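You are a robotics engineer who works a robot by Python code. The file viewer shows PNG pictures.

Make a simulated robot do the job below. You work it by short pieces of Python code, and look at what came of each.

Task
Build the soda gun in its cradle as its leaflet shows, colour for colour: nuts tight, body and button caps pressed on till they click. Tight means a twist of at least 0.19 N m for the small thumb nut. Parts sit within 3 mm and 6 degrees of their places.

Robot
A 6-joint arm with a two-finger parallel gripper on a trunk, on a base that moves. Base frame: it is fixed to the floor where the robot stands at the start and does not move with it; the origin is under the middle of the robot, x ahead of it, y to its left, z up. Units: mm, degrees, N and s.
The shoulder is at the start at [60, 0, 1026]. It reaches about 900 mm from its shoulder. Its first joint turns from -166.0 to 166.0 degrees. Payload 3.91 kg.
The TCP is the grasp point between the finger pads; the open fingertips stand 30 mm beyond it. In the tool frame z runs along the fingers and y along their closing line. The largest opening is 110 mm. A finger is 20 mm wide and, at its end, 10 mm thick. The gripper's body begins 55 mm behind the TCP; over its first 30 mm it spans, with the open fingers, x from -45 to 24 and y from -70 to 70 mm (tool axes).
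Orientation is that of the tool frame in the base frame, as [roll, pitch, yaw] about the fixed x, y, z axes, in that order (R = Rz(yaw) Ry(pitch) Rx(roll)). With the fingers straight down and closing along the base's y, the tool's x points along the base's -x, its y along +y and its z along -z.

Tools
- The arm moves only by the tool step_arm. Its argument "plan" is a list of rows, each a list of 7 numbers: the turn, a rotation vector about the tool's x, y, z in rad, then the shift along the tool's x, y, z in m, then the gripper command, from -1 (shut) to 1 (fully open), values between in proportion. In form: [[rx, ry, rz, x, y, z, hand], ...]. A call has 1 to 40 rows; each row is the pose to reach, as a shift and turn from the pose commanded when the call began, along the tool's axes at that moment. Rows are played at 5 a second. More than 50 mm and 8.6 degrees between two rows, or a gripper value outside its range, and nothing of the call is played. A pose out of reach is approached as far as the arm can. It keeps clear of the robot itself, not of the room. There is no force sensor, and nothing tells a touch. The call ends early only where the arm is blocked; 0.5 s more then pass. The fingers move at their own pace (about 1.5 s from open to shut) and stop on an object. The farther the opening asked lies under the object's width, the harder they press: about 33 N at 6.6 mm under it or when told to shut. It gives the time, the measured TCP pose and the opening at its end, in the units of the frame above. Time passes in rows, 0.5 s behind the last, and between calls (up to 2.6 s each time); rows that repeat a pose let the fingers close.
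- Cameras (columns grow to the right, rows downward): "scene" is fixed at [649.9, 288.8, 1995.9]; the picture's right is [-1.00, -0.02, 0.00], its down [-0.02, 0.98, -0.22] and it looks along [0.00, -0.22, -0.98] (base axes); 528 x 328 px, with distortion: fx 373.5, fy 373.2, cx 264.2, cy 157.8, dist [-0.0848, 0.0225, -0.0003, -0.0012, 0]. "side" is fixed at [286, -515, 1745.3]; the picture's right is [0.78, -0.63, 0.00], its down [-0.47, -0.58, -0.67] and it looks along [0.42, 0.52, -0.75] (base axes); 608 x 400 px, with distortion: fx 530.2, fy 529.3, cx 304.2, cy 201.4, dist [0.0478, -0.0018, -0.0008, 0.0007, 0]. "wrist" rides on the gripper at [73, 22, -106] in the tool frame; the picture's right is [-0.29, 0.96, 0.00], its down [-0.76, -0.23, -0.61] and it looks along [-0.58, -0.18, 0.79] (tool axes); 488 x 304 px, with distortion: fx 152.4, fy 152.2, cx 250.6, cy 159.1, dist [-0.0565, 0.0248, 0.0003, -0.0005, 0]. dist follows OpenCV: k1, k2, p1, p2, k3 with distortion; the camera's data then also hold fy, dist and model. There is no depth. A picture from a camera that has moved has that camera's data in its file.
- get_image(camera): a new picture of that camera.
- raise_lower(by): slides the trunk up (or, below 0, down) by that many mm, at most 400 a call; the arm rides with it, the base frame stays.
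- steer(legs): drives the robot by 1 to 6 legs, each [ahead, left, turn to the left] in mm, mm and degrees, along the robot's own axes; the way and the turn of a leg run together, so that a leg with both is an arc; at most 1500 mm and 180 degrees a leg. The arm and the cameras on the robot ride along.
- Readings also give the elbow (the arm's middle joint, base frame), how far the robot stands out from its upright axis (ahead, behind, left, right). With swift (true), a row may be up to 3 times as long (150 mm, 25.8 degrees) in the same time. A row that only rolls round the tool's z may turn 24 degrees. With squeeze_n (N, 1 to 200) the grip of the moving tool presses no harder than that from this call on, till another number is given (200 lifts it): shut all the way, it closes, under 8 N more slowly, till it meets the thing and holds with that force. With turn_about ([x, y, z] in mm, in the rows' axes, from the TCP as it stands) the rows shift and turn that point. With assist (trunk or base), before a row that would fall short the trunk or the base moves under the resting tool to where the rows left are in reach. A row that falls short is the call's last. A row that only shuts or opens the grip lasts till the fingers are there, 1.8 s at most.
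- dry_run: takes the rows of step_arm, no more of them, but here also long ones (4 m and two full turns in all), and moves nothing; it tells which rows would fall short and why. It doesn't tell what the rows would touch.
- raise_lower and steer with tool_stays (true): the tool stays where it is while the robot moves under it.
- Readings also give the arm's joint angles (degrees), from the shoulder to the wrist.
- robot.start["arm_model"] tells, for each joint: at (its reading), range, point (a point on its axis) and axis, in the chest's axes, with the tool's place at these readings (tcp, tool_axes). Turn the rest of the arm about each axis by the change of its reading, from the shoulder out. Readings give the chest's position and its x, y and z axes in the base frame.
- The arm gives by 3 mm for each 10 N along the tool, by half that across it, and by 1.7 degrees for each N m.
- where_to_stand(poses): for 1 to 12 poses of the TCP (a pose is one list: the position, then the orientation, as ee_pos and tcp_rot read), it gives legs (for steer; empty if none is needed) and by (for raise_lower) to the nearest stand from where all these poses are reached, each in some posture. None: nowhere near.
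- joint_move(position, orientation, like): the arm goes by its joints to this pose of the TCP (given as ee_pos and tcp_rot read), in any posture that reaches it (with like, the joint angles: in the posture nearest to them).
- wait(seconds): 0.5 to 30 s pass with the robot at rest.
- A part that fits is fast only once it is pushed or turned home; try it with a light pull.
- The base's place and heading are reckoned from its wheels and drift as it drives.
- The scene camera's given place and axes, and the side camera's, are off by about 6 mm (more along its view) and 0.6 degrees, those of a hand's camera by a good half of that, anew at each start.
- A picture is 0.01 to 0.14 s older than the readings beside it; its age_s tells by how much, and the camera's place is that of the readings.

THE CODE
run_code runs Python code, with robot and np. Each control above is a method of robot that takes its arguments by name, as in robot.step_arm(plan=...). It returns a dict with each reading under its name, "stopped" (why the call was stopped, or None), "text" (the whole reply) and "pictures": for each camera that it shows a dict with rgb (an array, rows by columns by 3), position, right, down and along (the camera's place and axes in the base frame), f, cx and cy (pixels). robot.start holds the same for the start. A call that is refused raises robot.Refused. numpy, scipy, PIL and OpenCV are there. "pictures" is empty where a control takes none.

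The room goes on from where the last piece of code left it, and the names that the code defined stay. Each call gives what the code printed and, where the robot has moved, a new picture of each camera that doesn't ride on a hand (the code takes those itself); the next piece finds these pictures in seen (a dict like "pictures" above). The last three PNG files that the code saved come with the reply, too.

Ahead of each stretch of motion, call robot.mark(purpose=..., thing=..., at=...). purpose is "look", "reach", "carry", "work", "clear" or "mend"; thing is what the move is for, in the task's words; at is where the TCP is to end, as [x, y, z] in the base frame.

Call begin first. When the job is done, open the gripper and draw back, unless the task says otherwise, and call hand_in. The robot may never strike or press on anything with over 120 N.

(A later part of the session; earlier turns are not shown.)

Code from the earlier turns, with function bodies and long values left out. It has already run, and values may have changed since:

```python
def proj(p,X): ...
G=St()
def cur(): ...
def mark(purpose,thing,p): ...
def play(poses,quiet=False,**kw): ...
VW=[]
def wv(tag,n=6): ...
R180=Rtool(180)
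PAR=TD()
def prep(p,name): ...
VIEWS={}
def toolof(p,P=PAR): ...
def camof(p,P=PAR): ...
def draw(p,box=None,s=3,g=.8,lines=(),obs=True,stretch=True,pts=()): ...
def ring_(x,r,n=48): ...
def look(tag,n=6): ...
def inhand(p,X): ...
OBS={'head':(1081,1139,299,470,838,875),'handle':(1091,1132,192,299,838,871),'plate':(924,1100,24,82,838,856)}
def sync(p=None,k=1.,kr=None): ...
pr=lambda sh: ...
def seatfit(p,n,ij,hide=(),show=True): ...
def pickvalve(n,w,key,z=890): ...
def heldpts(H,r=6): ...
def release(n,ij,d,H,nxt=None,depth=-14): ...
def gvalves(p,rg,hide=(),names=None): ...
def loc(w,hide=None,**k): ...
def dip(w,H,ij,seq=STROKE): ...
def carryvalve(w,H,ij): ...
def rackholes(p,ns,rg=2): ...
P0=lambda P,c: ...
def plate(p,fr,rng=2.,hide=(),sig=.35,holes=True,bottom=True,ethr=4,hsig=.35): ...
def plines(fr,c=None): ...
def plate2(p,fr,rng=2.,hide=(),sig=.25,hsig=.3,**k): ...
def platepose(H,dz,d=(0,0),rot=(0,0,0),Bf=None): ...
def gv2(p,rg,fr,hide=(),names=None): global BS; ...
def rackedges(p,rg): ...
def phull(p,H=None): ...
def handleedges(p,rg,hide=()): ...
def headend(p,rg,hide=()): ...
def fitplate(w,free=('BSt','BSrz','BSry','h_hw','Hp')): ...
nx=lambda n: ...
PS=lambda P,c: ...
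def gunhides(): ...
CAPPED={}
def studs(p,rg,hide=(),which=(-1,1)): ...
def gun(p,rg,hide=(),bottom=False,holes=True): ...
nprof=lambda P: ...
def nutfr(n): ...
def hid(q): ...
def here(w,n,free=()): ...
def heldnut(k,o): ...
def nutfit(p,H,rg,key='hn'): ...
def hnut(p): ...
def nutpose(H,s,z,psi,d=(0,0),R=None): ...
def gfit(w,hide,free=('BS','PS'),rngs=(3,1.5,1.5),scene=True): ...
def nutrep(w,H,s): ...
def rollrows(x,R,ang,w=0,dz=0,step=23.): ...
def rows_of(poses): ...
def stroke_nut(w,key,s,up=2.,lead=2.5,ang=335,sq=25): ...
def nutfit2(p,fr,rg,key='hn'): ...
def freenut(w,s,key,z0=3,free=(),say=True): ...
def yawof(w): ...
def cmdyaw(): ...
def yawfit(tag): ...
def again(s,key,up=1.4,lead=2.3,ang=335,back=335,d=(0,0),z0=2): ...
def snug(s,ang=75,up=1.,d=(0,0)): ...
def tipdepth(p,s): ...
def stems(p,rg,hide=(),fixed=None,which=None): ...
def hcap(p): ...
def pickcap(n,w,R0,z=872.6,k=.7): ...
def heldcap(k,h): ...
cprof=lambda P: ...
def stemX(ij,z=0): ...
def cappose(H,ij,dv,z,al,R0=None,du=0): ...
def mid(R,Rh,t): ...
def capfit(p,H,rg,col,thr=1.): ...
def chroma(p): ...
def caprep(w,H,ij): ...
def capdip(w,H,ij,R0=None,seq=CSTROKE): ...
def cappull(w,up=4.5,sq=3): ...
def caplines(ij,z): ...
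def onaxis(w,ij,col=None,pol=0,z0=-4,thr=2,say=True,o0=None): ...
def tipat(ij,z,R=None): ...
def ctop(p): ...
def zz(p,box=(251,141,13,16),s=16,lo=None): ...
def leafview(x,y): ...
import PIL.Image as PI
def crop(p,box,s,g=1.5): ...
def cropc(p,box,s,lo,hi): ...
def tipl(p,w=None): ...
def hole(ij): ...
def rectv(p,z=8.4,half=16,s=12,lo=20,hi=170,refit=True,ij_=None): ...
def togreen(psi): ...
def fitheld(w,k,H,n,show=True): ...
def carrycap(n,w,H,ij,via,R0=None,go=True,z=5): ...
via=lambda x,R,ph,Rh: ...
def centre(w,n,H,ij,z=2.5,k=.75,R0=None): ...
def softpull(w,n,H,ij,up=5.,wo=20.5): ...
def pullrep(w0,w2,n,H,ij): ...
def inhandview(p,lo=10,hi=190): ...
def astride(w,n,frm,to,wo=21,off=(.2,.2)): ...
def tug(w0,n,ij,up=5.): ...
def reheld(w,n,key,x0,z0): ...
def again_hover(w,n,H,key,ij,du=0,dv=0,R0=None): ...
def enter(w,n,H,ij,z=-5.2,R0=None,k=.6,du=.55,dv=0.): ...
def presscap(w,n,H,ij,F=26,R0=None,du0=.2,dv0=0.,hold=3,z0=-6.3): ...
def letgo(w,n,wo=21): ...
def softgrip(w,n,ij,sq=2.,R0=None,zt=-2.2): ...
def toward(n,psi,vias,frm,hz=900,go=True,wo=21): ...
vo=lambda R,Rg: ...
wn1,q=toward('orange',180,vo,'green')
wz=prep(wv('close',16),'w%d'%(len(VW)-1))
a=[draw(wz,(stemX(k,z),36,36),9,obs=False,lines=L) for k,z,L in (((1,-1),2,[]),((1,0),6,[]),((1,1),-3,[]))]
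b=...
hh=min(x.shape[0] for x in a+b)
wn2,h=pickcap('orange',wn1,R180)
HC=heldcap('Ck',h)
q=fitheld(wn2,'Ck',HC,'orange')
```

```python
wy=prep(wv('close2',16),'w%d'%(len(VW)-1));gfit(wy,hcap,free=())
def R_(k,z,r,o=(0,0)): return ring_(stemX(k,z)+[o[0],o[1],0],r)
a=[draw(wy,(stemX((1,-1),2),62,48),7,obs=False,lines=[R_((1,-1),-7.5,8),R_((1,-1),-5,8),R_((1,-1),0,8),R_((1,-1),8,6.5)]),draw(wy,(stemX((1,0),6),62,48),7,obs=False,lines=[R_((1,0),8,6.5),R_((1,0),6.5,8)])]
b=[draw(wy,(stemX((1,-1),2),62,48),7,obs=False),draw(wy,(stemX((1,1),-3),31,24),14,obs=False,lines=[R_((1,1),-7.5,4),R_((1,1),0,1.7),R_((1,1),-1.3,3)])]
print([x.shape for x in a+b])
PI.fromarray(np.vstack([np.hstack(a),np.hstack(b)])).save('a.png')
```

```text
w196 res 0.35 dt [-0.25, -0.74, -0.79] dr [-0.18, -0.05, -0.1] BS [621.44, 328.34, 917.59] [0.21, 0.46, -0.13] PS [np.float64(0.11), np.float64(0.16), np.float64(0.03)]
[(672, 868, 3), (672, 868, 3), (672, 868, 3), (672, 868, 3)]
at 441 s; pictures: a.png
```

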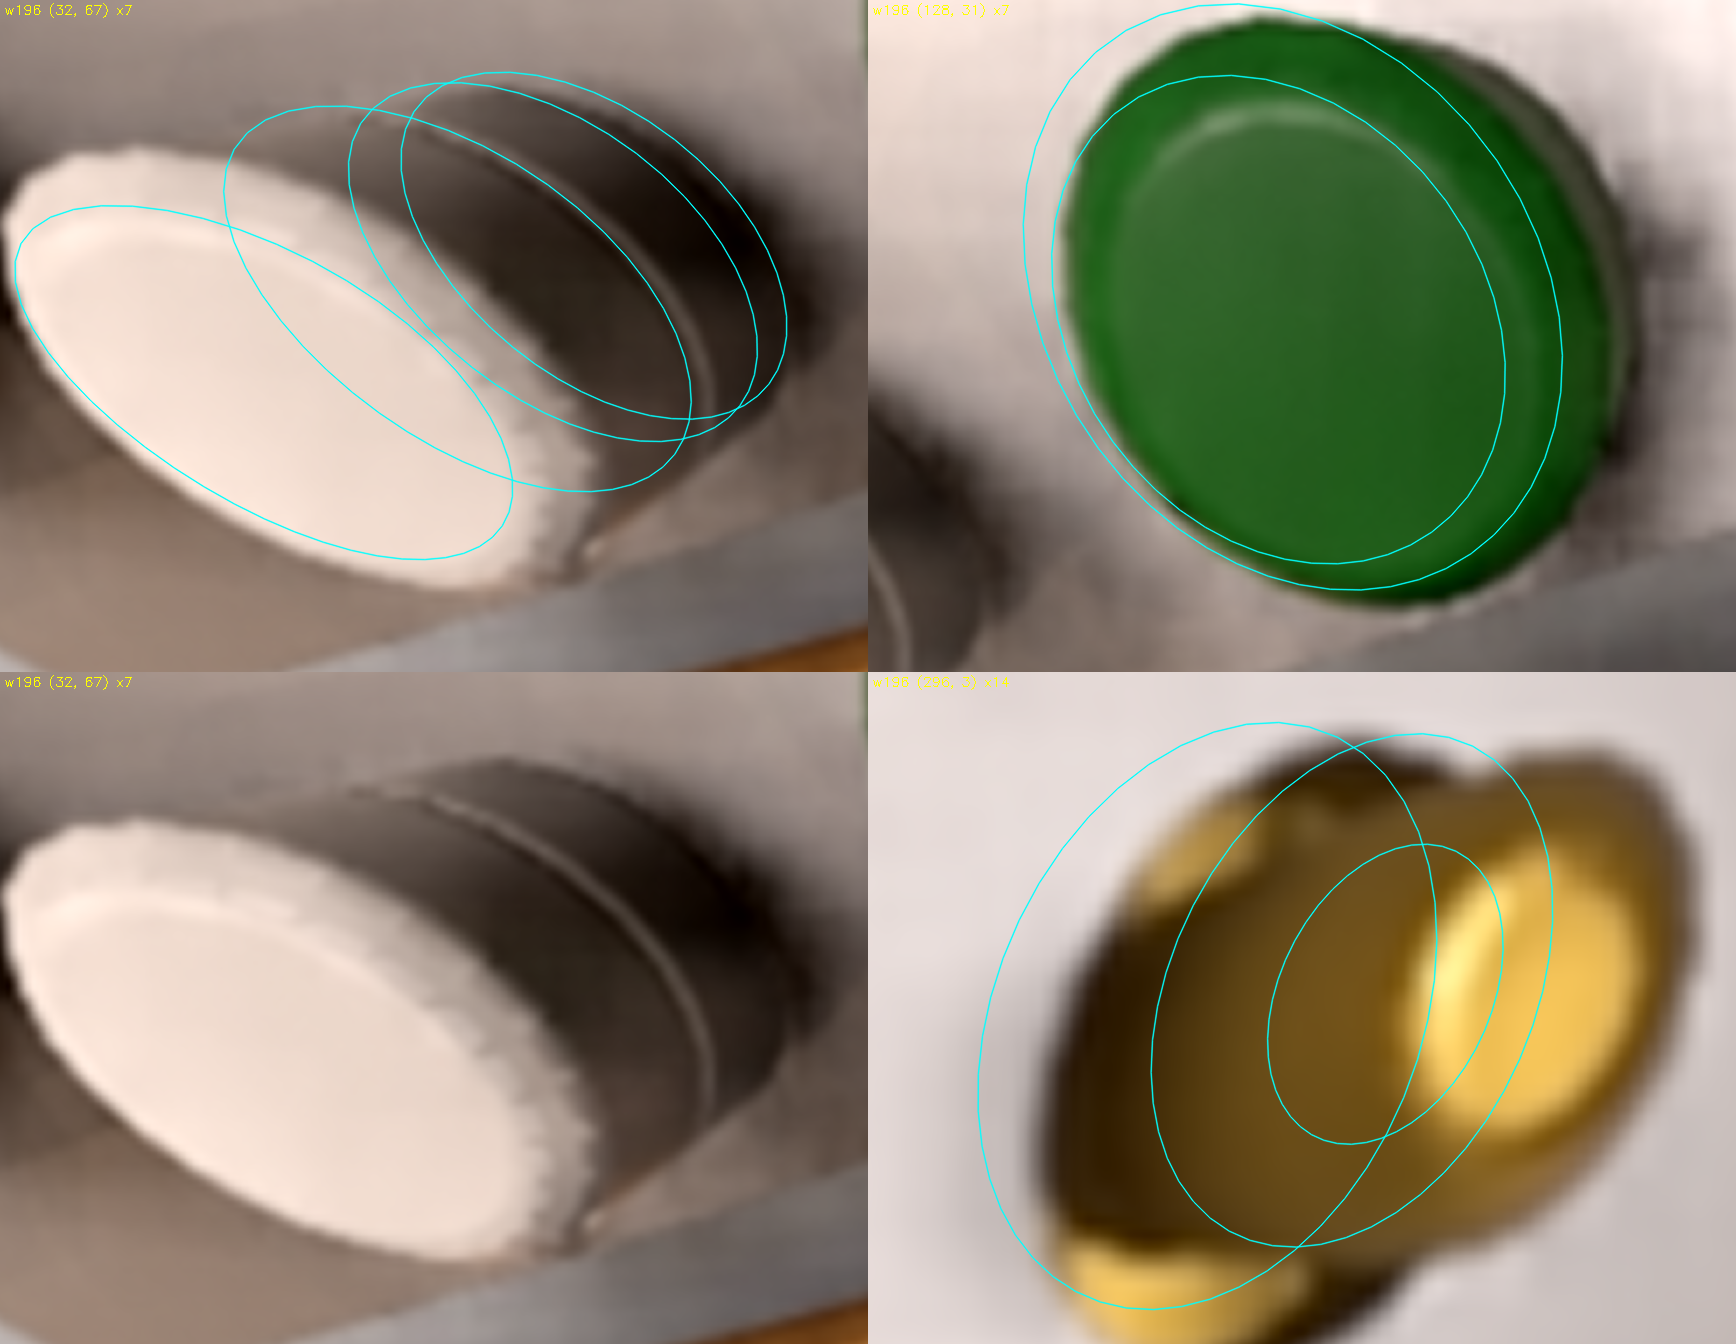

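```python
ij=(1,1)
via=lambda x,R,ph,Rh:[([708,324,990],R,0),([660,349,1010],Rh,0)]
wn3=carrycap('orange',wn2,HC,ij,via,z=4.5)
q=fitheld(wn3,'Ck',HC,'orange');caprep(wn3,HC,ij)
PI.fromarray(inhandview(wn3)).save('a.png')
```

```text
true-cmd [1.02, 0.36, 0.11] rot [0.11, 0.02, -0.1]
10 rows; max dq 6 qmin [0.0, 21.0, 0.0, 111.0, 0.0, 21.0, 5.0] qmax [10.0, 48.0, 0.0, 124.0, 0.0, 39.0, 15.0] end [0.0, 26.0, 0.0, 124.0, 0.0, 31.0, 15.0]
   v1held:4@9 v1fing:7@9 headheld:11@9 greencfing:13@9 s1fing:13@9 headfing:15@9 greencheld:15@8
t 443.5 meas [636.1 362.8 982.8] err [-0.9  2.5  4.1] rot [0.3, 0.1, 0.06] w 14.5 q [0, 25, 0, 124, 1, 32, 14] 
w197 res 0.20 dt [-0.2, -1.63, -0.31] dr [-0.03, -0.04, 0.07] BS [621.78, 328.49, 917.87] [0.11, 0.33, -0.04] PS [np.float64(0.19), np.float64(0.2), np.float64(0.06)]
cap base - stem top [-0.35, 0.69, 7.82] cmd deficit 3.57
true-cmd [-0.1  0.8  3.6]
in hand [0.28, 0.0, 33.04] -> [0.64, 0.0, 33.1] {'cfar': 3, 'clow': 7}
cap base - stem top [-0.71, 0.69, 7.77] cmd deficit 3.57
at 444 s; pictures: scene, side, a.png
```

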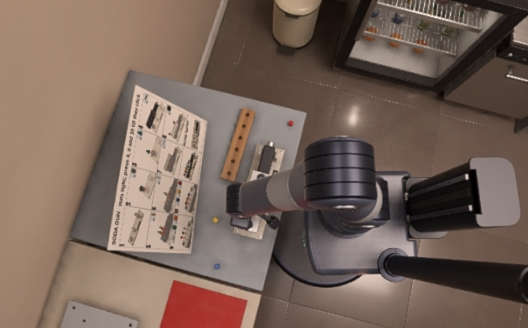

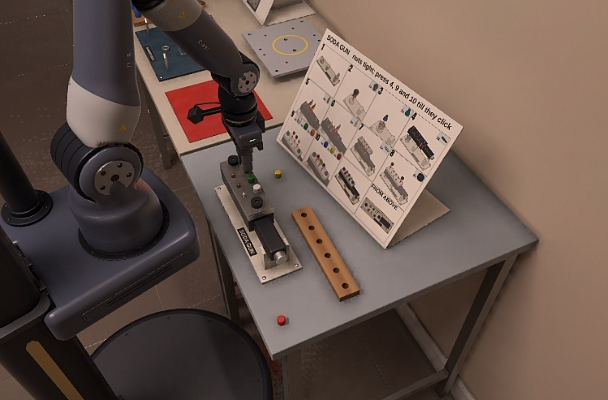

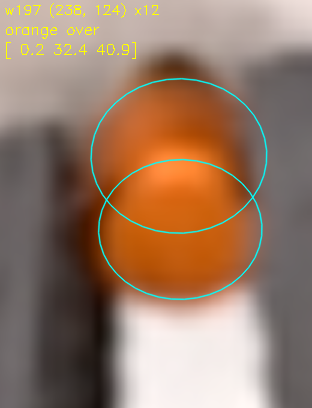

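```python
sync(wn3,k=[.6,.6,.5],kr=.5)
play([(*cappose(HC,ij,0,z,0,du=.2),0) for z in (4.5,3.2)])
wn4=look('orange centred');gfit(wn4,hcap);fitheld(wn4,'Ck',HC,'orange');d=caprep(wn4,HC,ij);print('true-cmd',(toolof(wn4)[0]-cur()[0]).round(2))
```

```text
true-cmd [-0.12, 0.78, 3.58] rot [0.25, 0.06, 0.18]
t 444.3 meas [638.1 360.8 978.7] err [0.4 0.2 1. ] rot [0.3, 0.0, 0.06] w 14.5 q [0, 26, 0, 123, 1, 31, 14] 
w198 res 0.19 dt [-0.67, -0.77, -0.54] dr [0.01, -0.04, 0.11] BS [621.78, 328.45, 917.89] [0.1, 0.33, -0.05] PS [np.float64(0.2), np.float64(0.19), np.float64(0.06)]
in hand [0.64, 0.0, 33.1] -> [0.6, 0.0, 33.11] {'cfar': 3, 'clow': 7}
cap base - stem top [0.6, -0.53, 3.38] cmd deficit 0.21
true-cmd [ 0.4 -0.7  0.2]
at 444 s; pictures: scene, side
```

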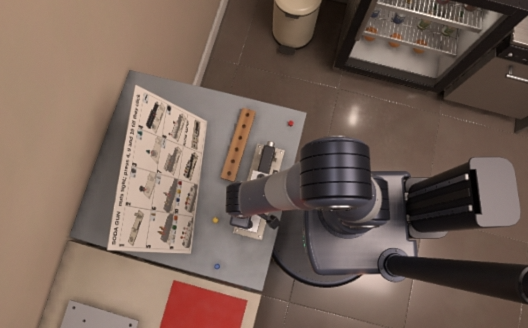

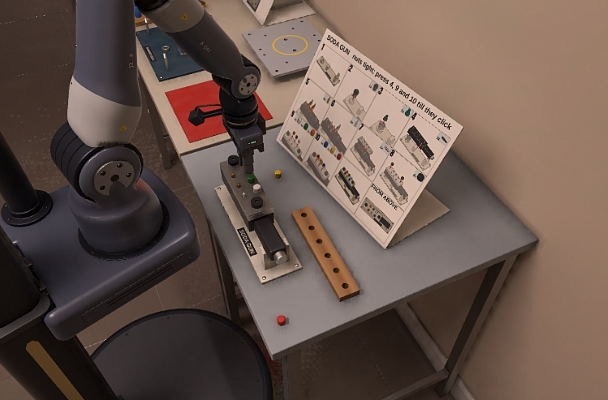

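```python
def pushhome(w,n,H,ij,R0=None,du0=.1,dv0=0.,k=.55):
    sync(w,k=[k,k,.5],kr=.3)
    mark('work',n+' button cap',cappose(H,ij,0,-5.5,0,R0)[0])
    play([(*cappose(H,ij,dv0,z,0,R0,du=du0+du),0) for z,du in ((2.2,0),(.3,0),(-2,0),(-4,-.1),(-6,-.2),(-8,-.3))])
    w=look(n+' in');gfit(w,hcap);d=caprep(w,H,ij);print('true-cmd',(toolof(w)[0]-cur()[0]).round(2))
    if d[2]>-3.5: return w,False
    play([(*cappose(H,ij,dv0,z,0,R0,du=du0-.4),0) for z in (-9.5,-11,-12,-12.3,-12.3)])
    w=look(n+' pressed');gfit(w,hcap);d=caprep(w,H,ij);print('true-cmd',(toolof(w)[0]-cur()[0]).round(2));return w,True
wn5,ok=pushhome(wn4,'orange',HC,ij)
```

```text
true-cmd [0.37, -0.72, 0.21] rot [0.27, 0.03, 0.21]
t 445.6 meas [637.4 361.8 970. ] err [0.1 1.3 3.5] rot [-0.2, -0.1, 0.06] w 14.5 q [0, 27, 0, 124, 0, 29, 15] 
w199 res 0.19 dt [-0.36, -0.7, -0.75] dr [-0.1, -0.05, 0.07] BS [621.67, 328.44, 917.85] [0.15, 0.43, -0.08] PS [np.float64(0.17), np.float64(0.19), np.float64(0.05)]
cap base - stem top [-0.29, 0.44, -4.1] cmd deficit 3.86
true-cmd [-0.2  0.5  3.9]
t 446.7 meas [637.7 361.5 969.9] err [0.6 1.  7.7] rot [-0.2, -0.2, 0.06] w 14.5 q [0, 27, 0, 124, 0, 29, 15] 
w200 res 0.20 dt [-0.35, -0.77, 0.3] dr [0.06, -0.05, 0.07] BS [621.83, 328.47, 917.86] [0.11, 0.42, -0.14] PS [np.float64(0.21), np.float64(0.2), np.float64(0.03)]
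cap base - stem top [-0.09, 0.16, -4.49] cmd deficit 7.81
true-cmd [0.3 0.2 7.8]
at 447 s; pictures: scene, side
```

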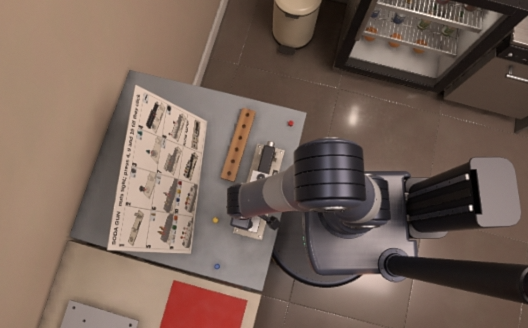

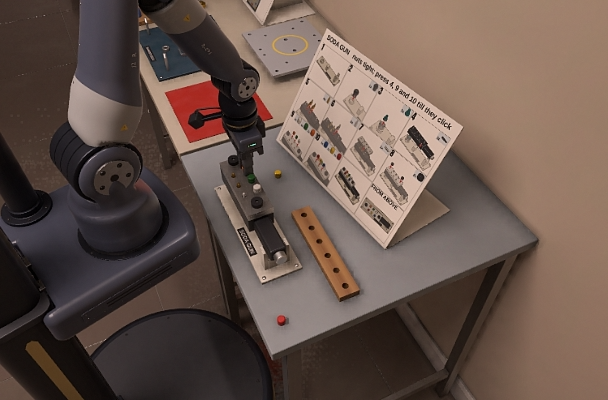

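```python
wn6=letgo(wn5,'orange',wo=20.5)
wn7=softgrip(wn6,'orange',ij,1.5)
wn8=tug(wn7,'orange',ij)
```

```text
w201 res 0.19 dt [-0.83, -0.91, -0.43] dr [-0.01, -0.02, 0.1] BS [621.75, 328.46, 917.85] [0.13, 0.35, -0.06] PS [np.float64(0.19), np.float64(0.19), np.float64(0.06)]
[ 0.1  0.6 27.8]
true-cmd [-0.31, 0.45, -0.49] rot [0.03, 0.36, 0.2]
t 449.6 meas [636.5 362.1 969. ] err [-0.8  1.6 -0.2] rot [0.1, -0.1, 0.06] w 15.1 q [0, 27, 0, 124, 0, 29, 15] 
w202 res 0.21 dt [-0.08, -1.14, -0.62] dr [-0.04, -0.03, 0.12] BS [621.83, 328.49, 917.8] [0.11, 0.38, -0.01] PS [np.float64(0.21), np.float64(0.2), np.float64(0.07)]
[-0.3  0.5 27.1]
t 451.2 meas [637.1 362.7 972.6] err [-0.1  2.1 -1.6] rot [-0.0, 0.2, 0.16] w 15.9 q [0, 26, 0, 124, 0, 30, 15] 
w203 res 0.20 dt [-0.06, -1.55, 0.19] dr [0.01, -0.08, 0.01] BS [621.83, 328.66, 917.81] [0.08, 0.36, -0.09] PS [np.float64(0.21), np.float64(0.24), np.float64(0.05)]
hand rose [ 1.3 -0.1  5.3] true-cmd [ 0.7  0.4 -0.4]
cap slid in the fingers by 0.76 [31.9 32.6]
at 451 s; pictures: scene, side, a.png
```

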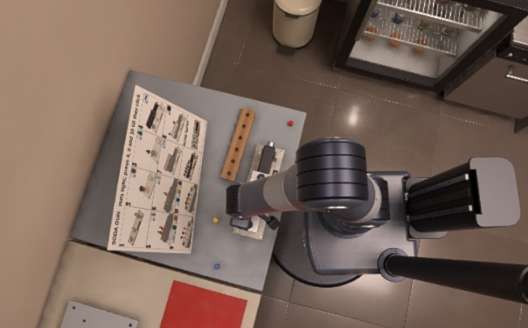

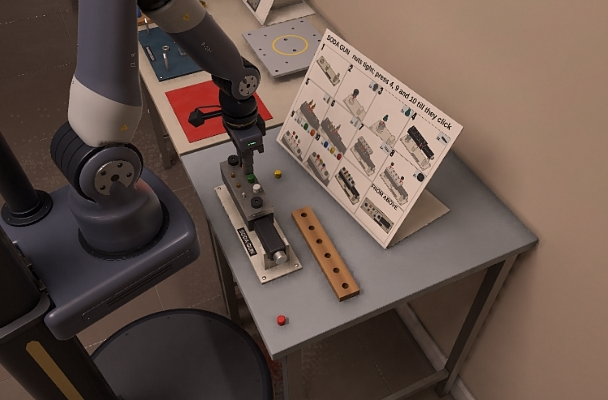

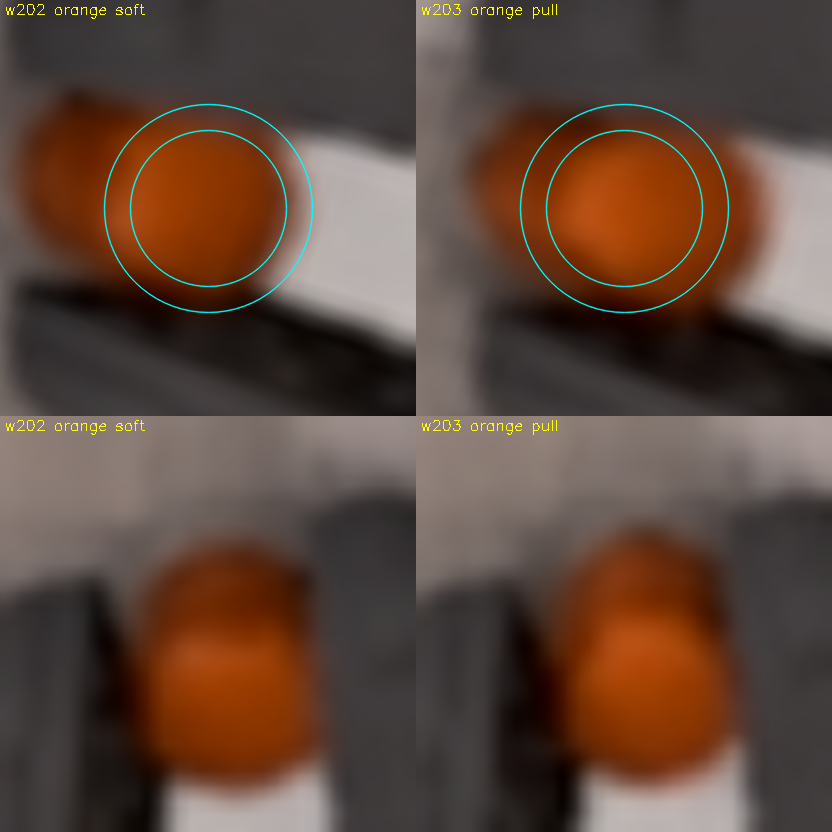

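```python
gfit(wn7,hcap);h=inhand(wn7,stemX(ij,-4.3));print(h)
HC=reheld(wn8,'orange','Cl',h[0]+.2,h[2]+.5)
gfit(wn8,hcap)
wo1=again_hover(wn8,'orange',HC,'Cl',ij,du=.1)
PI.fromarray(np.hstack([inhandview(p) for p in (wn5,wn8,wo1)])).save('a.png')
```

```text
w202 res 0.21 dt [-0.08, -1.14, -0.61] dr [-0.04, -0.03, 0.12] BS [621.83, 328.5, 917.8] [0.11, 0.38, -0.02] PS [np.float64(0.21), np.float64(0.2), np.float64(0.07)]
[-0.3 -0.5 31.4]
in hand [-0.08, 0.0, 31.93] -> [0.05, 0.0, 32.41] {'cfar': 5, 'clow': 8}
w203 res 0.19 dt [-0.06, -1.55, 0.2] dr [0.01, -0.08, 0.01] BS [621.83, 328.66, 917.81] [0.08, 0.36, -0.09] PS [np.float64(0.21), np.float64(0.24), np.float64(0.05)]
true-cmd [0.73, 0.38, -0.4] rot [-0.02, 0.09, 0.21]
t 453.1 meas [637.3 362.5 975.3] err [ 0.1  1.8 -1.4] rot [-0.1, 0.1, -0.34] w 14.5 q [0, 26, 0, 124, 0, 31, 15] 
w204 res 0.21 dt [0.01, -1.03, 0.49] dr [-0.02, -0.02, 0.06] BS [621.71, 328.78, 917.85] [0.1, 0.31, -0.05] PS [np.float64(0.18), np.float64(0.27), np.float64(0.06)]
in hand [0.05, 0.0, 32.41] -> [0.25, 0.0, 32.31] {'cfar': 3, 'clow': 7}
cap base - stem top [0.16, 0.05, 3.15] cmd deficit 0.11
true-cmd [0.1 0.2 0.1]
at 453 s; pictures: scene, side, a.png
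```

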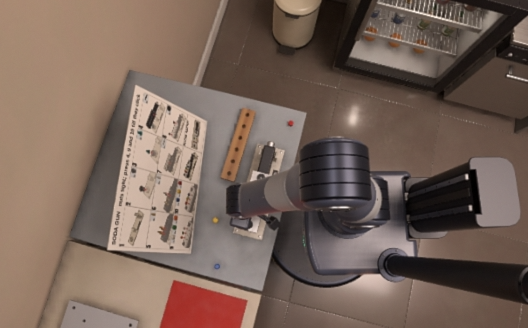

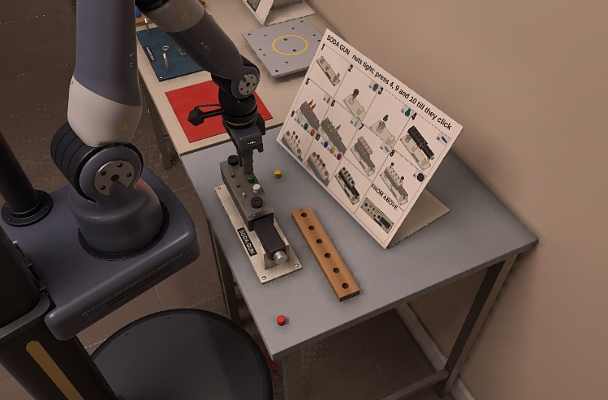

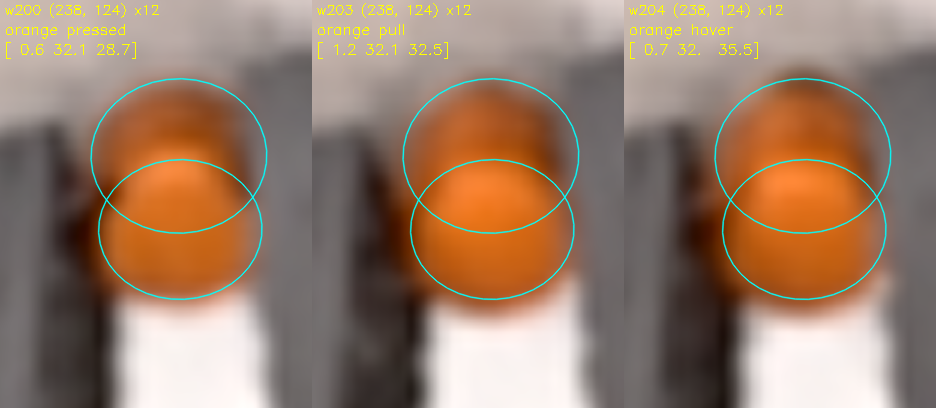

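```python
wo2,ok=pushhome(wo1,'orange',HC,ij,du0=.15)
assert ok
wo3=letgo(wo2,'orange',wo=20.5)
wo4=softgrip(wo3,'orange',ij,1.5)
PI.fromarray(np.hstack([rectv(p,ij_=ij,lo=10,hi=200,s=12) for p in (wn5,wo2,wo3,wo4)])).save('b.png')
```

```text
true-cmd [0.13, 0.25, 0.12] rot [-0.12, 0.07, -0.22]
t 454.6 meas [636.6 361.7 968.3] err [-0.4  0.8  2.7] rot [-0.1, 0.0, -0.34] w 14.5 q [0, 27, 0, 124, 0, 29, 16] 
w205 res 0.20 dt [0.3, -0.76, 0.01] dr [-0.03, -0.06, 0.06] BS [621.77, 328.67, 917.79] [0.12, 0.42, -0.16] PS [np.float64(0.19), np.float64(0.25), np.float64(0.02)]
cap base - stem top [-0.25, 0.33, -4.76] cmd deficit 3.16
true-cmd [0.1 0.2 3.2]
t 455.7 meas [636.5 362.2 968.2] err [-0.4  1.5  6.9] rot [-0.1, 0.0, -0.34] w 14.5 q [0, 28, 0, 124, 0, 29, 16] 
w206 res 0.23 dt [-0.0, -0.9, 0.17] dr [-0.01, -0.07, 0.11] BS [621.84, 328.76, 917.84] [0.09, 0.41, -0.13] PS [np.float64(0.21), np.float64(0.27), np.float64(0.03)]
cap base - stem top [-0.13, 0.63, -4.98] cmd deficit 7.36
true-cmd [0.2 0.8 7.4]
w207 res 0.21 dt [-0.42, -0.85, -0.76] dr [-0.01, -0.03, 0.06] BS [621.79, 328.76, 917.91] [0.09, 0.32, -0.07] PS [np.float64(0.2), np.float64(0.27), np.float64(0.05)]
[-0.3 -0.1 26.6]
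true-cmd [-0.43, -0.58, -0.3] rot [-0.01, -0.02, -0.24]
t 458.5 meas [636.7 361.5 968.2] err [-0.5  0.6 -1. ] rot [-0.2, 0.1, -0.34] w 15.4 q [0, 27, 0, 124, 0, 29, 16] 
w208 res 0.20 dt [-0.23, -1.04, -0.21] dr [-0.01, -0.06, 0.08] BS [621.7, 328.68, 917.81] [0.12, 0.42, -0.17] PS [np.float64(0.17), np.float64(0.25), np.float64(0.02)]
[ 0.2 -0.1 27.4]
at 459 s; pictures: scene, side, b.png
```

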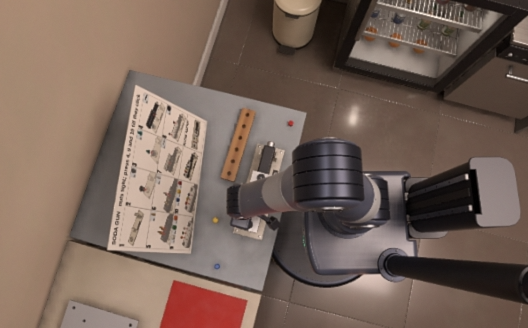

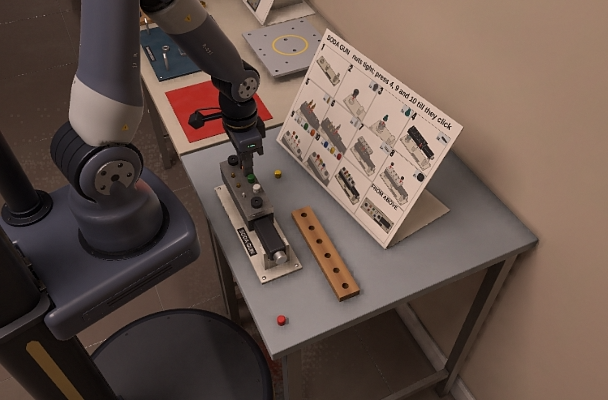

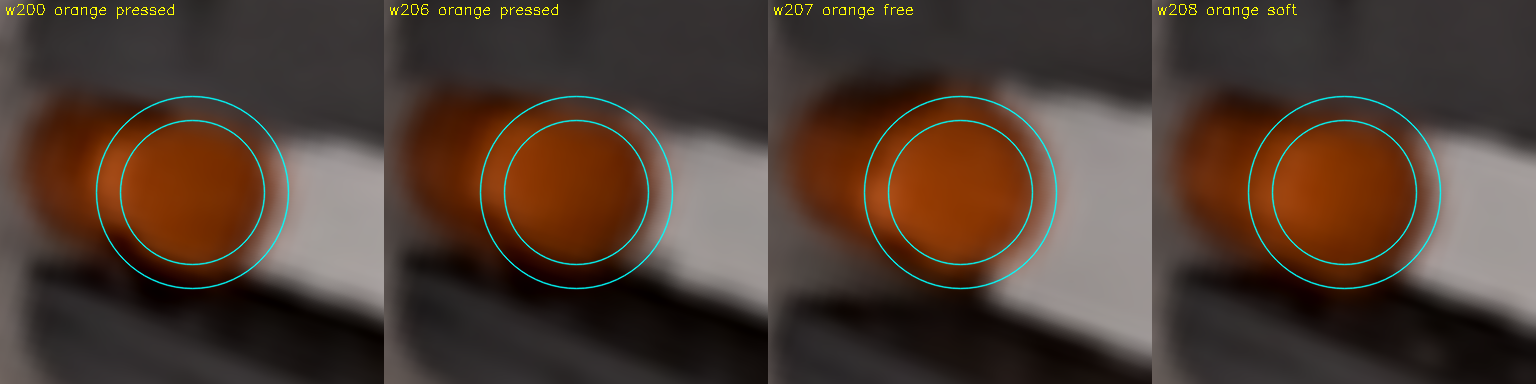

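```python
for k in range(2):
    r=robot.wait(seconds=1.);print(r['time_s'],r['grip_width'],r['ee_pos'])
G.last=r
```

```text
459.5 15.4 [693.8, 188.1, 968.0]
460.5 15.4 [693.9, 188.1, 967.9]
at 461 s; pictures: scene, side
```

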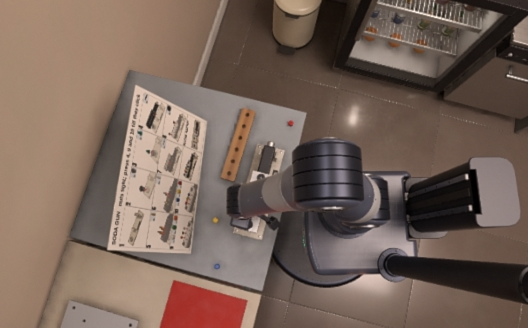

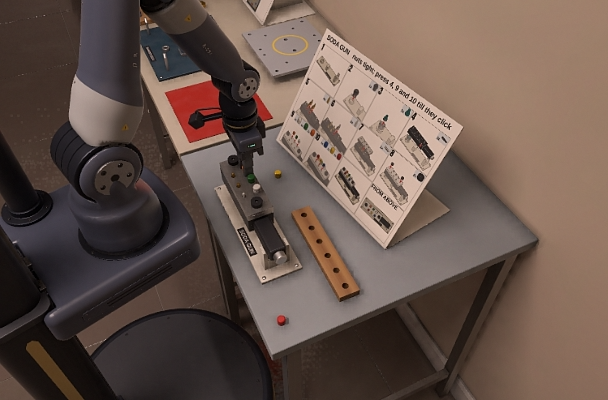

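```python
from scipy.ndimage import map_coordinates,gaussian_filter1d
wo5=look('orange soft2');gfit(wo5,hcap)
def gap(p,w0=15.5):
    c=camof(p);f=p['f64'].mean(-1);out=[]
    for s,yo,zs in ((1,10.3,(14,25)),(-1,10.3,(14,25)),(1,15.5,(-14,2)),(-1,15.5,(-14,2))):
        ys=np.arange(-5,5.01,.1);pr=[]
        for z in np.linspace(*zs,10):
            P=np.c_[np.full(len(ys),9.45),s*(w0/2+yo+ys),np.full(len(ys),z)]@c['R'].T+c['t'];uv=proj(c,P)
            pr.append(map_coordinates(f,[uv[:,1],uv[:,0]],order=3))
        g=np.gradient(np.log(np.mean(pr,0)+5));g=np.clip(g,0,None)**3;k=np.argmax(g);m=abs(ys-ys[k])<1.2
        out.append((g[m]*ys[m]).sum()/g[m].sum())
    return np.array(out)
for k,res in ((112,'firm'),(134,'firm'),(147,'firm'),(165,'firm'),(182,'firm'),(189,'firm90'),(156,'firm90'),(206,'firm'),(113,'fail'),(120,'fail'),(121,'fail'),(135,'fail'),(143,'fail'),(144,'fail'),(152,'fail90'),(150,'none90'),(158,'PASS90'),(159,'PASS90'),(166,'fail'),(173,'PASS'),(174,'PASS'),(177,'fail'),(178,'fail'),(184,'fail'),(185,'fail'),(191,'PASS90'),(192,'PASS90'),(202,'fail'),(203,'fail'),(208,'?'),(209,'?')):
    p=VIEWS['w%d'%k];g=gap(p);print(k,res.ljust(7),p['w'],g.round(2),'tip sum',round(g[0]+g[1],2),'upper sum',round(g[2]+g[3],2))
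```

```text
w209 res 0.21 dt [-0.25, -1.06, -0.25] dr [-0.01, -0.05, 0.09] BS [621.68, 328.7, 917.82] [0.12, 0.39, -0.13] PS [np.float64(0.17), np.float64(0.25), np.float64(0.03)]
112 firm    15.0 [ 0.7 -4.4 -0.8 -0.9] tip sum -3.69 upper sum -1.77
134 firm    14.7 [ 0.4 -4.5 -1.1 -1.3] tip sum -4.05 upper sum -2.36
147 firm    14.9 [ 0.6 -4.4 -1.1 -1.2] tip sum -3.84 upper sum -2.32
165 firm    14.5 [ 0.3  4.6 -1.2 -1.5] tip sum 4.92 upper sum -2.67
182 firm    14.5 [ 0.3  4.6 -1.1 -1.5] tip sum 4.92 upper sum -2.59
189 firm90  14.5 [-0.  -1.2 -1.4 -1.8] tip sum -1.24 upper sum -3.14
156 firm90  14.6 [ 0.3 -1.2 -1.3 -1.7] tip sum -0.95 upper sum -2.96
206 firm    14.5 [ 0.4 -0.9 -1.2 -0.1] tip sum -0.52 upper sum -1.34
113 fail    15.3 [ 0.8 -4.3 -0.8 -0.9] tip sum -3.53 upper sum -1.7
120 fail    15.6 [ 0.9 -4.3 -0.7 -0.9] tip sum -3.46 upper sum -1.56
121 fail    15.6 [ 0.8 -4.3 -0.7 -0.8] tip sum -3.52 upper sum -1.53
135 fail    15.3 [ 0.8 -4.3 -0.8 -0.6] tip sum -3.55 upper sum -1.38
143 fail    15.7 [ 0.9 -4.4 -0.7 -0.8] tip sum -3.48 upper sum -1.52
144 fail    15.7 [ 0.8  3.5 -0.7 -0.7] tip sum 4.3 upper sum -1.41
152 fail90  15.8 [ 0.5 -0.8 -0.9 -1.3] tip sum -0.35 upper sum -2.21
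150 none90  15.9 [ 1.7  0.3  0.1 -0. ] tip sum 1.99 upper sum 0.08
158 PASS90  16.0 [ 0.6 -0.7 -0.8 -1.1] tip sum -0.16 upper sum -1.9
159 PASS90  15.5 [ 0.5 -0.8 -0.9 -1.2] tip sum -0.3 upper sum -2.11
166 fail    15.7 [ 0.7  4.  -0.8 -1. ] tip sum 4.74 upper sum -1.76
173 PASS    15.7 [ 1.3 -4.3 -0.7 -0.8] tip sum -3.04 upper sum -1.5
174 PASS    15.7 [ 1.1  3.5 -0.6 -0.6] tip sum 4.68 upper sum -1.22
177 fail    15.4 [ 0.8  4.7 -0.9 -1. ] tip sum 5.43 upper sum -1.91
178 fail    15.4 [ 0.7  4.  -0.8 -1. ] tip sum 4.7 upper sum -1.79
184 fail    15.2 [ 0.8  4.8 -0.9 -1. ] tip sum 5.54 upper sum -1.92
185 fail    15.3 [ 0.7  4.5 -0.8 -1. ] tip sum 5.25 upper sum -1.79
191 PASS90  15.7 [ 0.5 -0.8 -1.  -1.3] tip sum -0.34 upper sum -2.27
192 PASS90  15.8 [ 0.5 -0.8 -0.9 -1.1] tip sum -0.22 upper sum -1.95
202 fail    15.1 [ 0.9 -0.4 -0.8 -1. ] tip sum 0.47 upper sum -1.81
203 fail    15.9 [ 0.9  4.6 -0.7 -0.5] tip sum 5.49 upper sum -1.14
208 ?       15.4 [ 0.8 -4.2 -0.8 -0.6] tip sum -3.41 upper sum -1.47
209 ?       15.4 [ 0.8 -4.2 -0.8 -0.6] tip sum -3.37 upper sum -1.36
at 461 s; pictures: none, as the robot has not moved
```

```python
wo6=tug(wo5,'orange',ij)
```

```text
t 462.1 meas [637.4 361.4 973.7] err [ 0.1  0.5 -0.5] rot [-0.1, 0.2, -0.34] w 15.9 q [0, 27, 0, 124, 0, 30, 15] 
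w210 res 0.20 dt [-0.52, -1.16, -1.32] dr [-0.08, -0.05, 0.09] BS [621.62, 328.5, 918.16] [0.13, 0.31, -0.15] PS [np.float64(0.15), np.float64(0.2), np.float64(0.02)]
hand rose [-0.  -0.1  4. ] true-cmd [ 0.  -0.3 -1.7]
cap slid in the fingers by 2.28 [32.3 34.5]
at 462 s; pictures: scene, side, a.png
```

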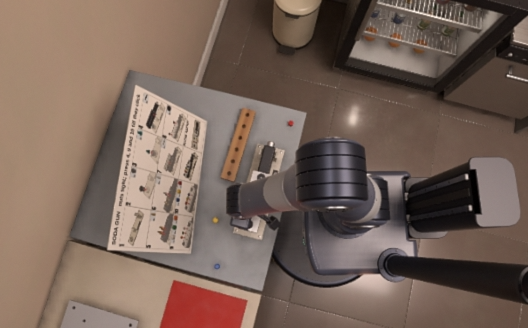

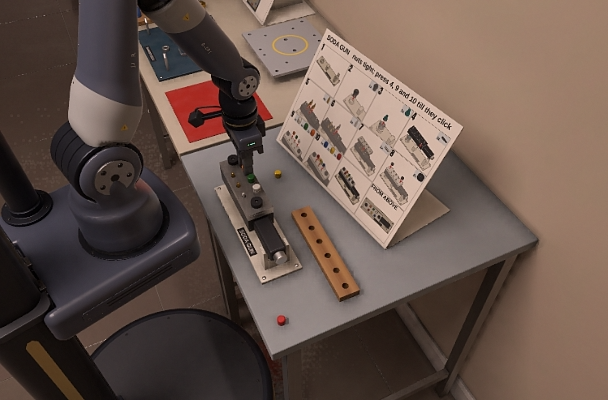

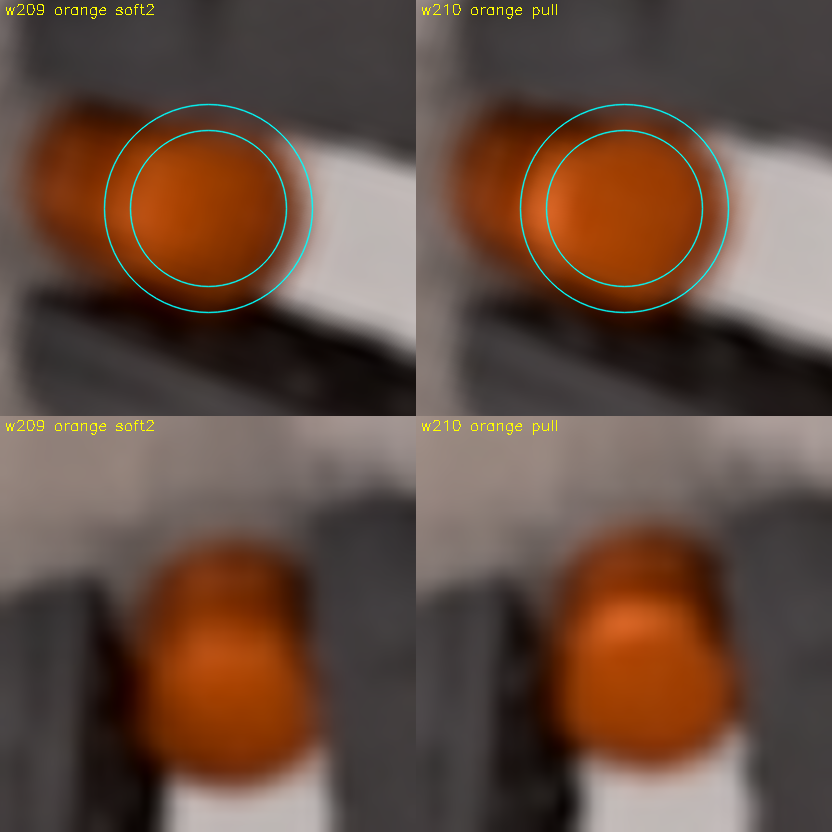

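```python
CAPPED[(1,1)]='orange';X=stemX((1,1));OBS['orangec']=(X[0]-9,X[0]+9,X[1]-9,X[1]+9,934,951)
vb=lambda R,Rg:[([660,450,1012],mid(R,Rg,.6),26),([682,528,975],Rg,28)]
toward('blue',180,vb,'orange',go=False)
wp1,q=toward('blue',180,vb,'orange')
PI.fromarray(draw(q,(np.r_[nx('blue'),846],18,18),16)).save('a.png');PI.fromarray(crop(wp1,(0,0,488,304),3,1.1)).save('b.png')
```

```text
10 rows; max dq 8 qmin [-24.0, 20.0, 0.0, 100.0, 0.0, 27.0, 17.0] qmax [-2.0, 53.0, 0.0, 122.0, 0.0, 41.0, 38.0] end [-24.0, 53.0, 0.0, 100.0, 0.0, 27.0, 38.0]
   orangecfing:27@0 s1fing:29@0 greencfing:29@0 v1fing:36@0 v4fing:40@0 v3fing:41@0 headfing:44@0
10 rows; max dq 8 qmin [-24.0, 20.0, 0.0, 100.0, 0.0, 27.0, 17.0] qmax [-2.0, 53.0, 0.0, 122.0, 0.0, 41.0, 38.0] end [-24.0, 53.0, 0.0, 100.0, 0.0, 27.0, 38.0]
   orangecfing:27@0 s1fing:29@0 greencfing:29@0 v1fing:36@0 v4fing:40@0 v3fing:41@0 headfing:44@0
t 465.6 meas [686.6 537.  901. ] err [ 1.8 -0.6  1. ] rot [0.0, 0.4, -0.04] w 27.4 q [-23, 49, 0, 100, 0, 31, 38] 
w211 res 0.33 dt [-1.07, 0.02, 0.47] dr [0.05, -0.07, 0.14] BS [621.62, 328.5, 918.16] [0.13, 0.31, -0.15] PS [np.float64(0.15), np.float64(0.2), np.float64(0.02)]
blue [684.8, 537.6] shift [-0.03, -0.06]
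true-cmd [ 0.7 -0.5  1. ]
at 466 s; pictures: scene, side, a.png, b.png
```

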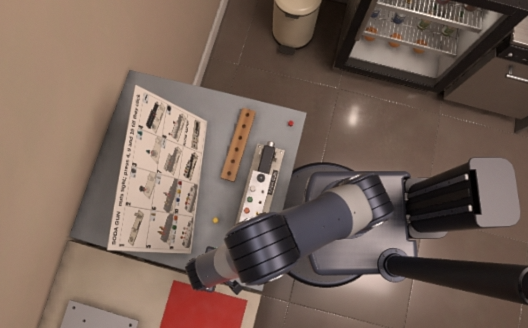

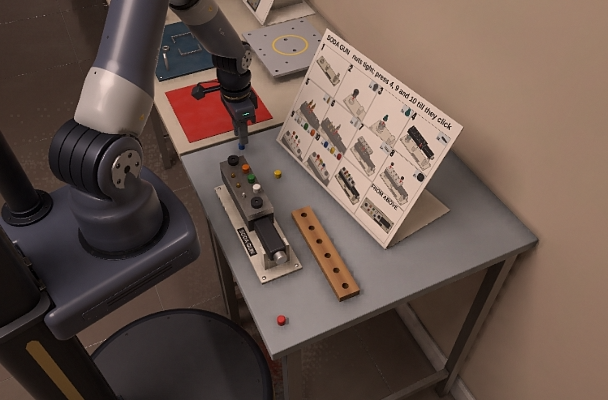

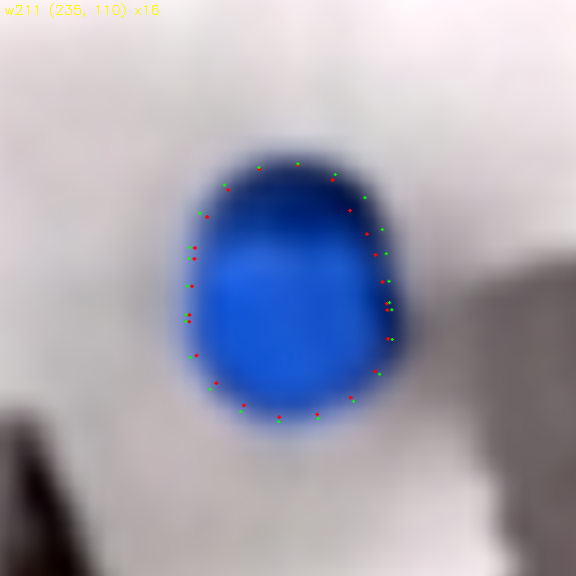

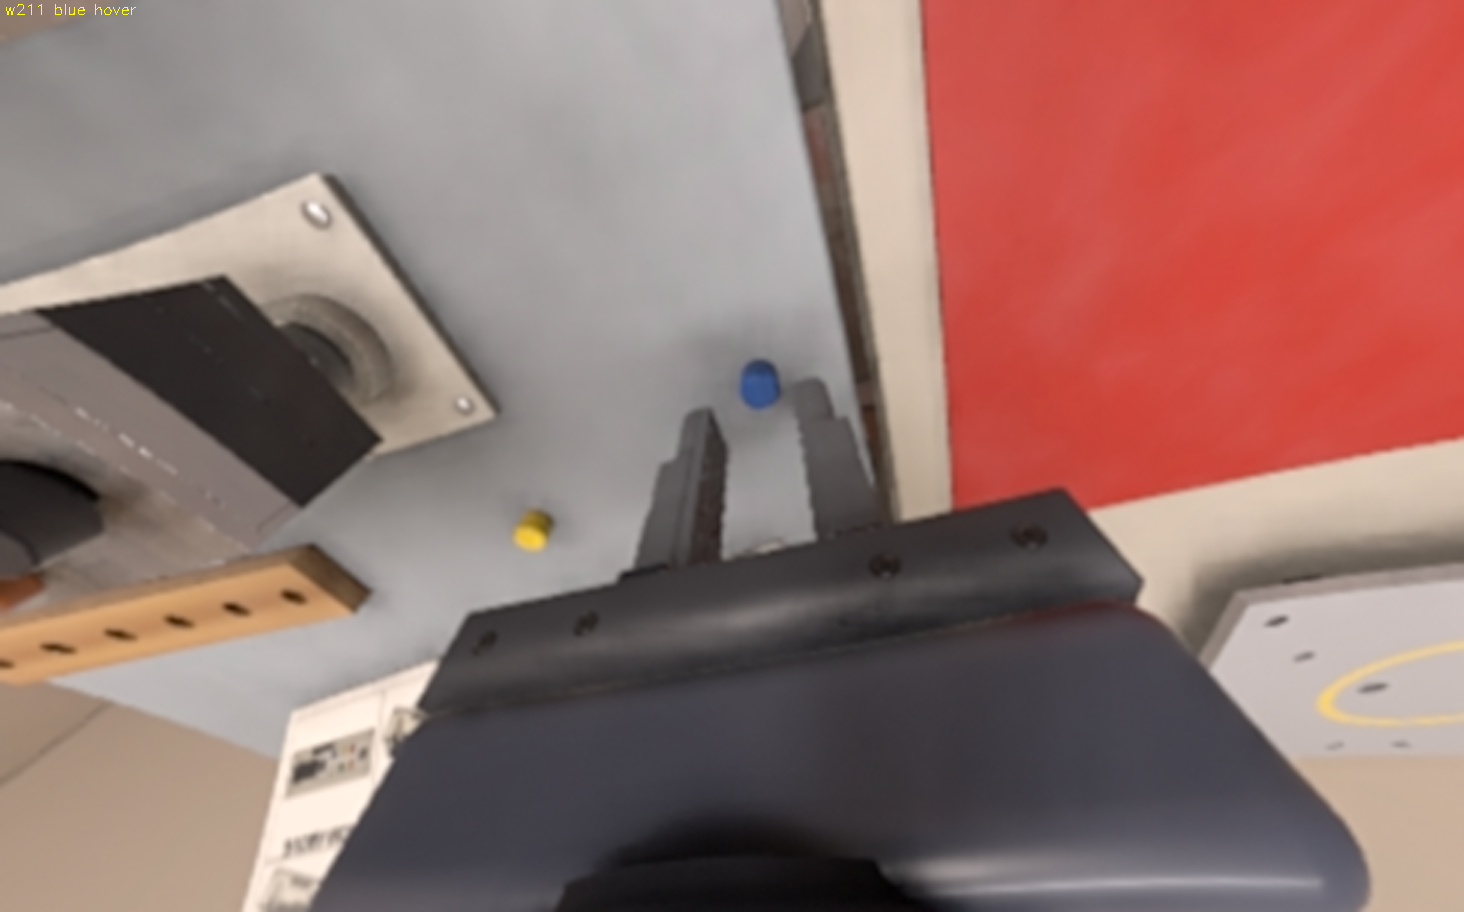

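```python
PAR['BStz']=917.85
wp2,h=pickcap('blue',wp1,R180)
HC=heldcap('Cm',h);q=fitheld(wp2,'Cm',HC,'blue')
PI.fromarray(inhandview(wp2)).save('a.png')
ij=(-1,-1)
via=lambda x,R,ph,Rh:[([672,505,995],R,0),([630,400,1020],Rh,0),([608,312,1015],Rh,0)]
G0=(G.p.copy(),G.R.copy());carrycap('blue',wp2,HC,ij,via,go=False,z=4.5);G.p,G.R=G0
```

```text
true-cmd [0.69, -0.46, 1.04] rot [0.06, 0.29, 0.12]
t 467.1 meas [685.8 538.9 872.3] err [ 1.   1.3 -0.3] rot [0.0, -0.0, -0.04] w 14.7 q [-23, 53, 0, 100, 0, 28, 38] 
w212 res 0.13 dt [-1.02, -0.01, 0.12] dr [-0.02, -0.08, 0.01] BS [621.62, 328.5, 917.85] [0.13, 0.31, -0.15] PS [np.float64(0.15), np.float64(0.2), np.float64(0.02)]
expected base in hand [-0.27, -1.34, 32.9]
in hand [-0.27, 0.0, 32.9] -> [-0.48, 0.0, 32.93] {'cfar': 4, 'clow': 7}
true-cmd [-0.31, 1.39, -0.03] rot [-0.08, -0.08, 0.03]
13 rows; max dq 7 qmin [-24.0, 14.0, 0.0, 100.0, -0.0, 27.0, 1.0] qmax [13.0, 51.0, 0.0, 131.0, 0.0, 41.0, 38.0] end [13.0, 21.0, 0.0, 131.0, 0.0, 27.0, 1.0]
   v5held:4@12 v5fing:7@12 headheld:11@12 whitefing:11@12 whiteheld:13@11 s2fing:14@12 headfing:15@12
at 467 s; pictures: scene, side, a.png
```

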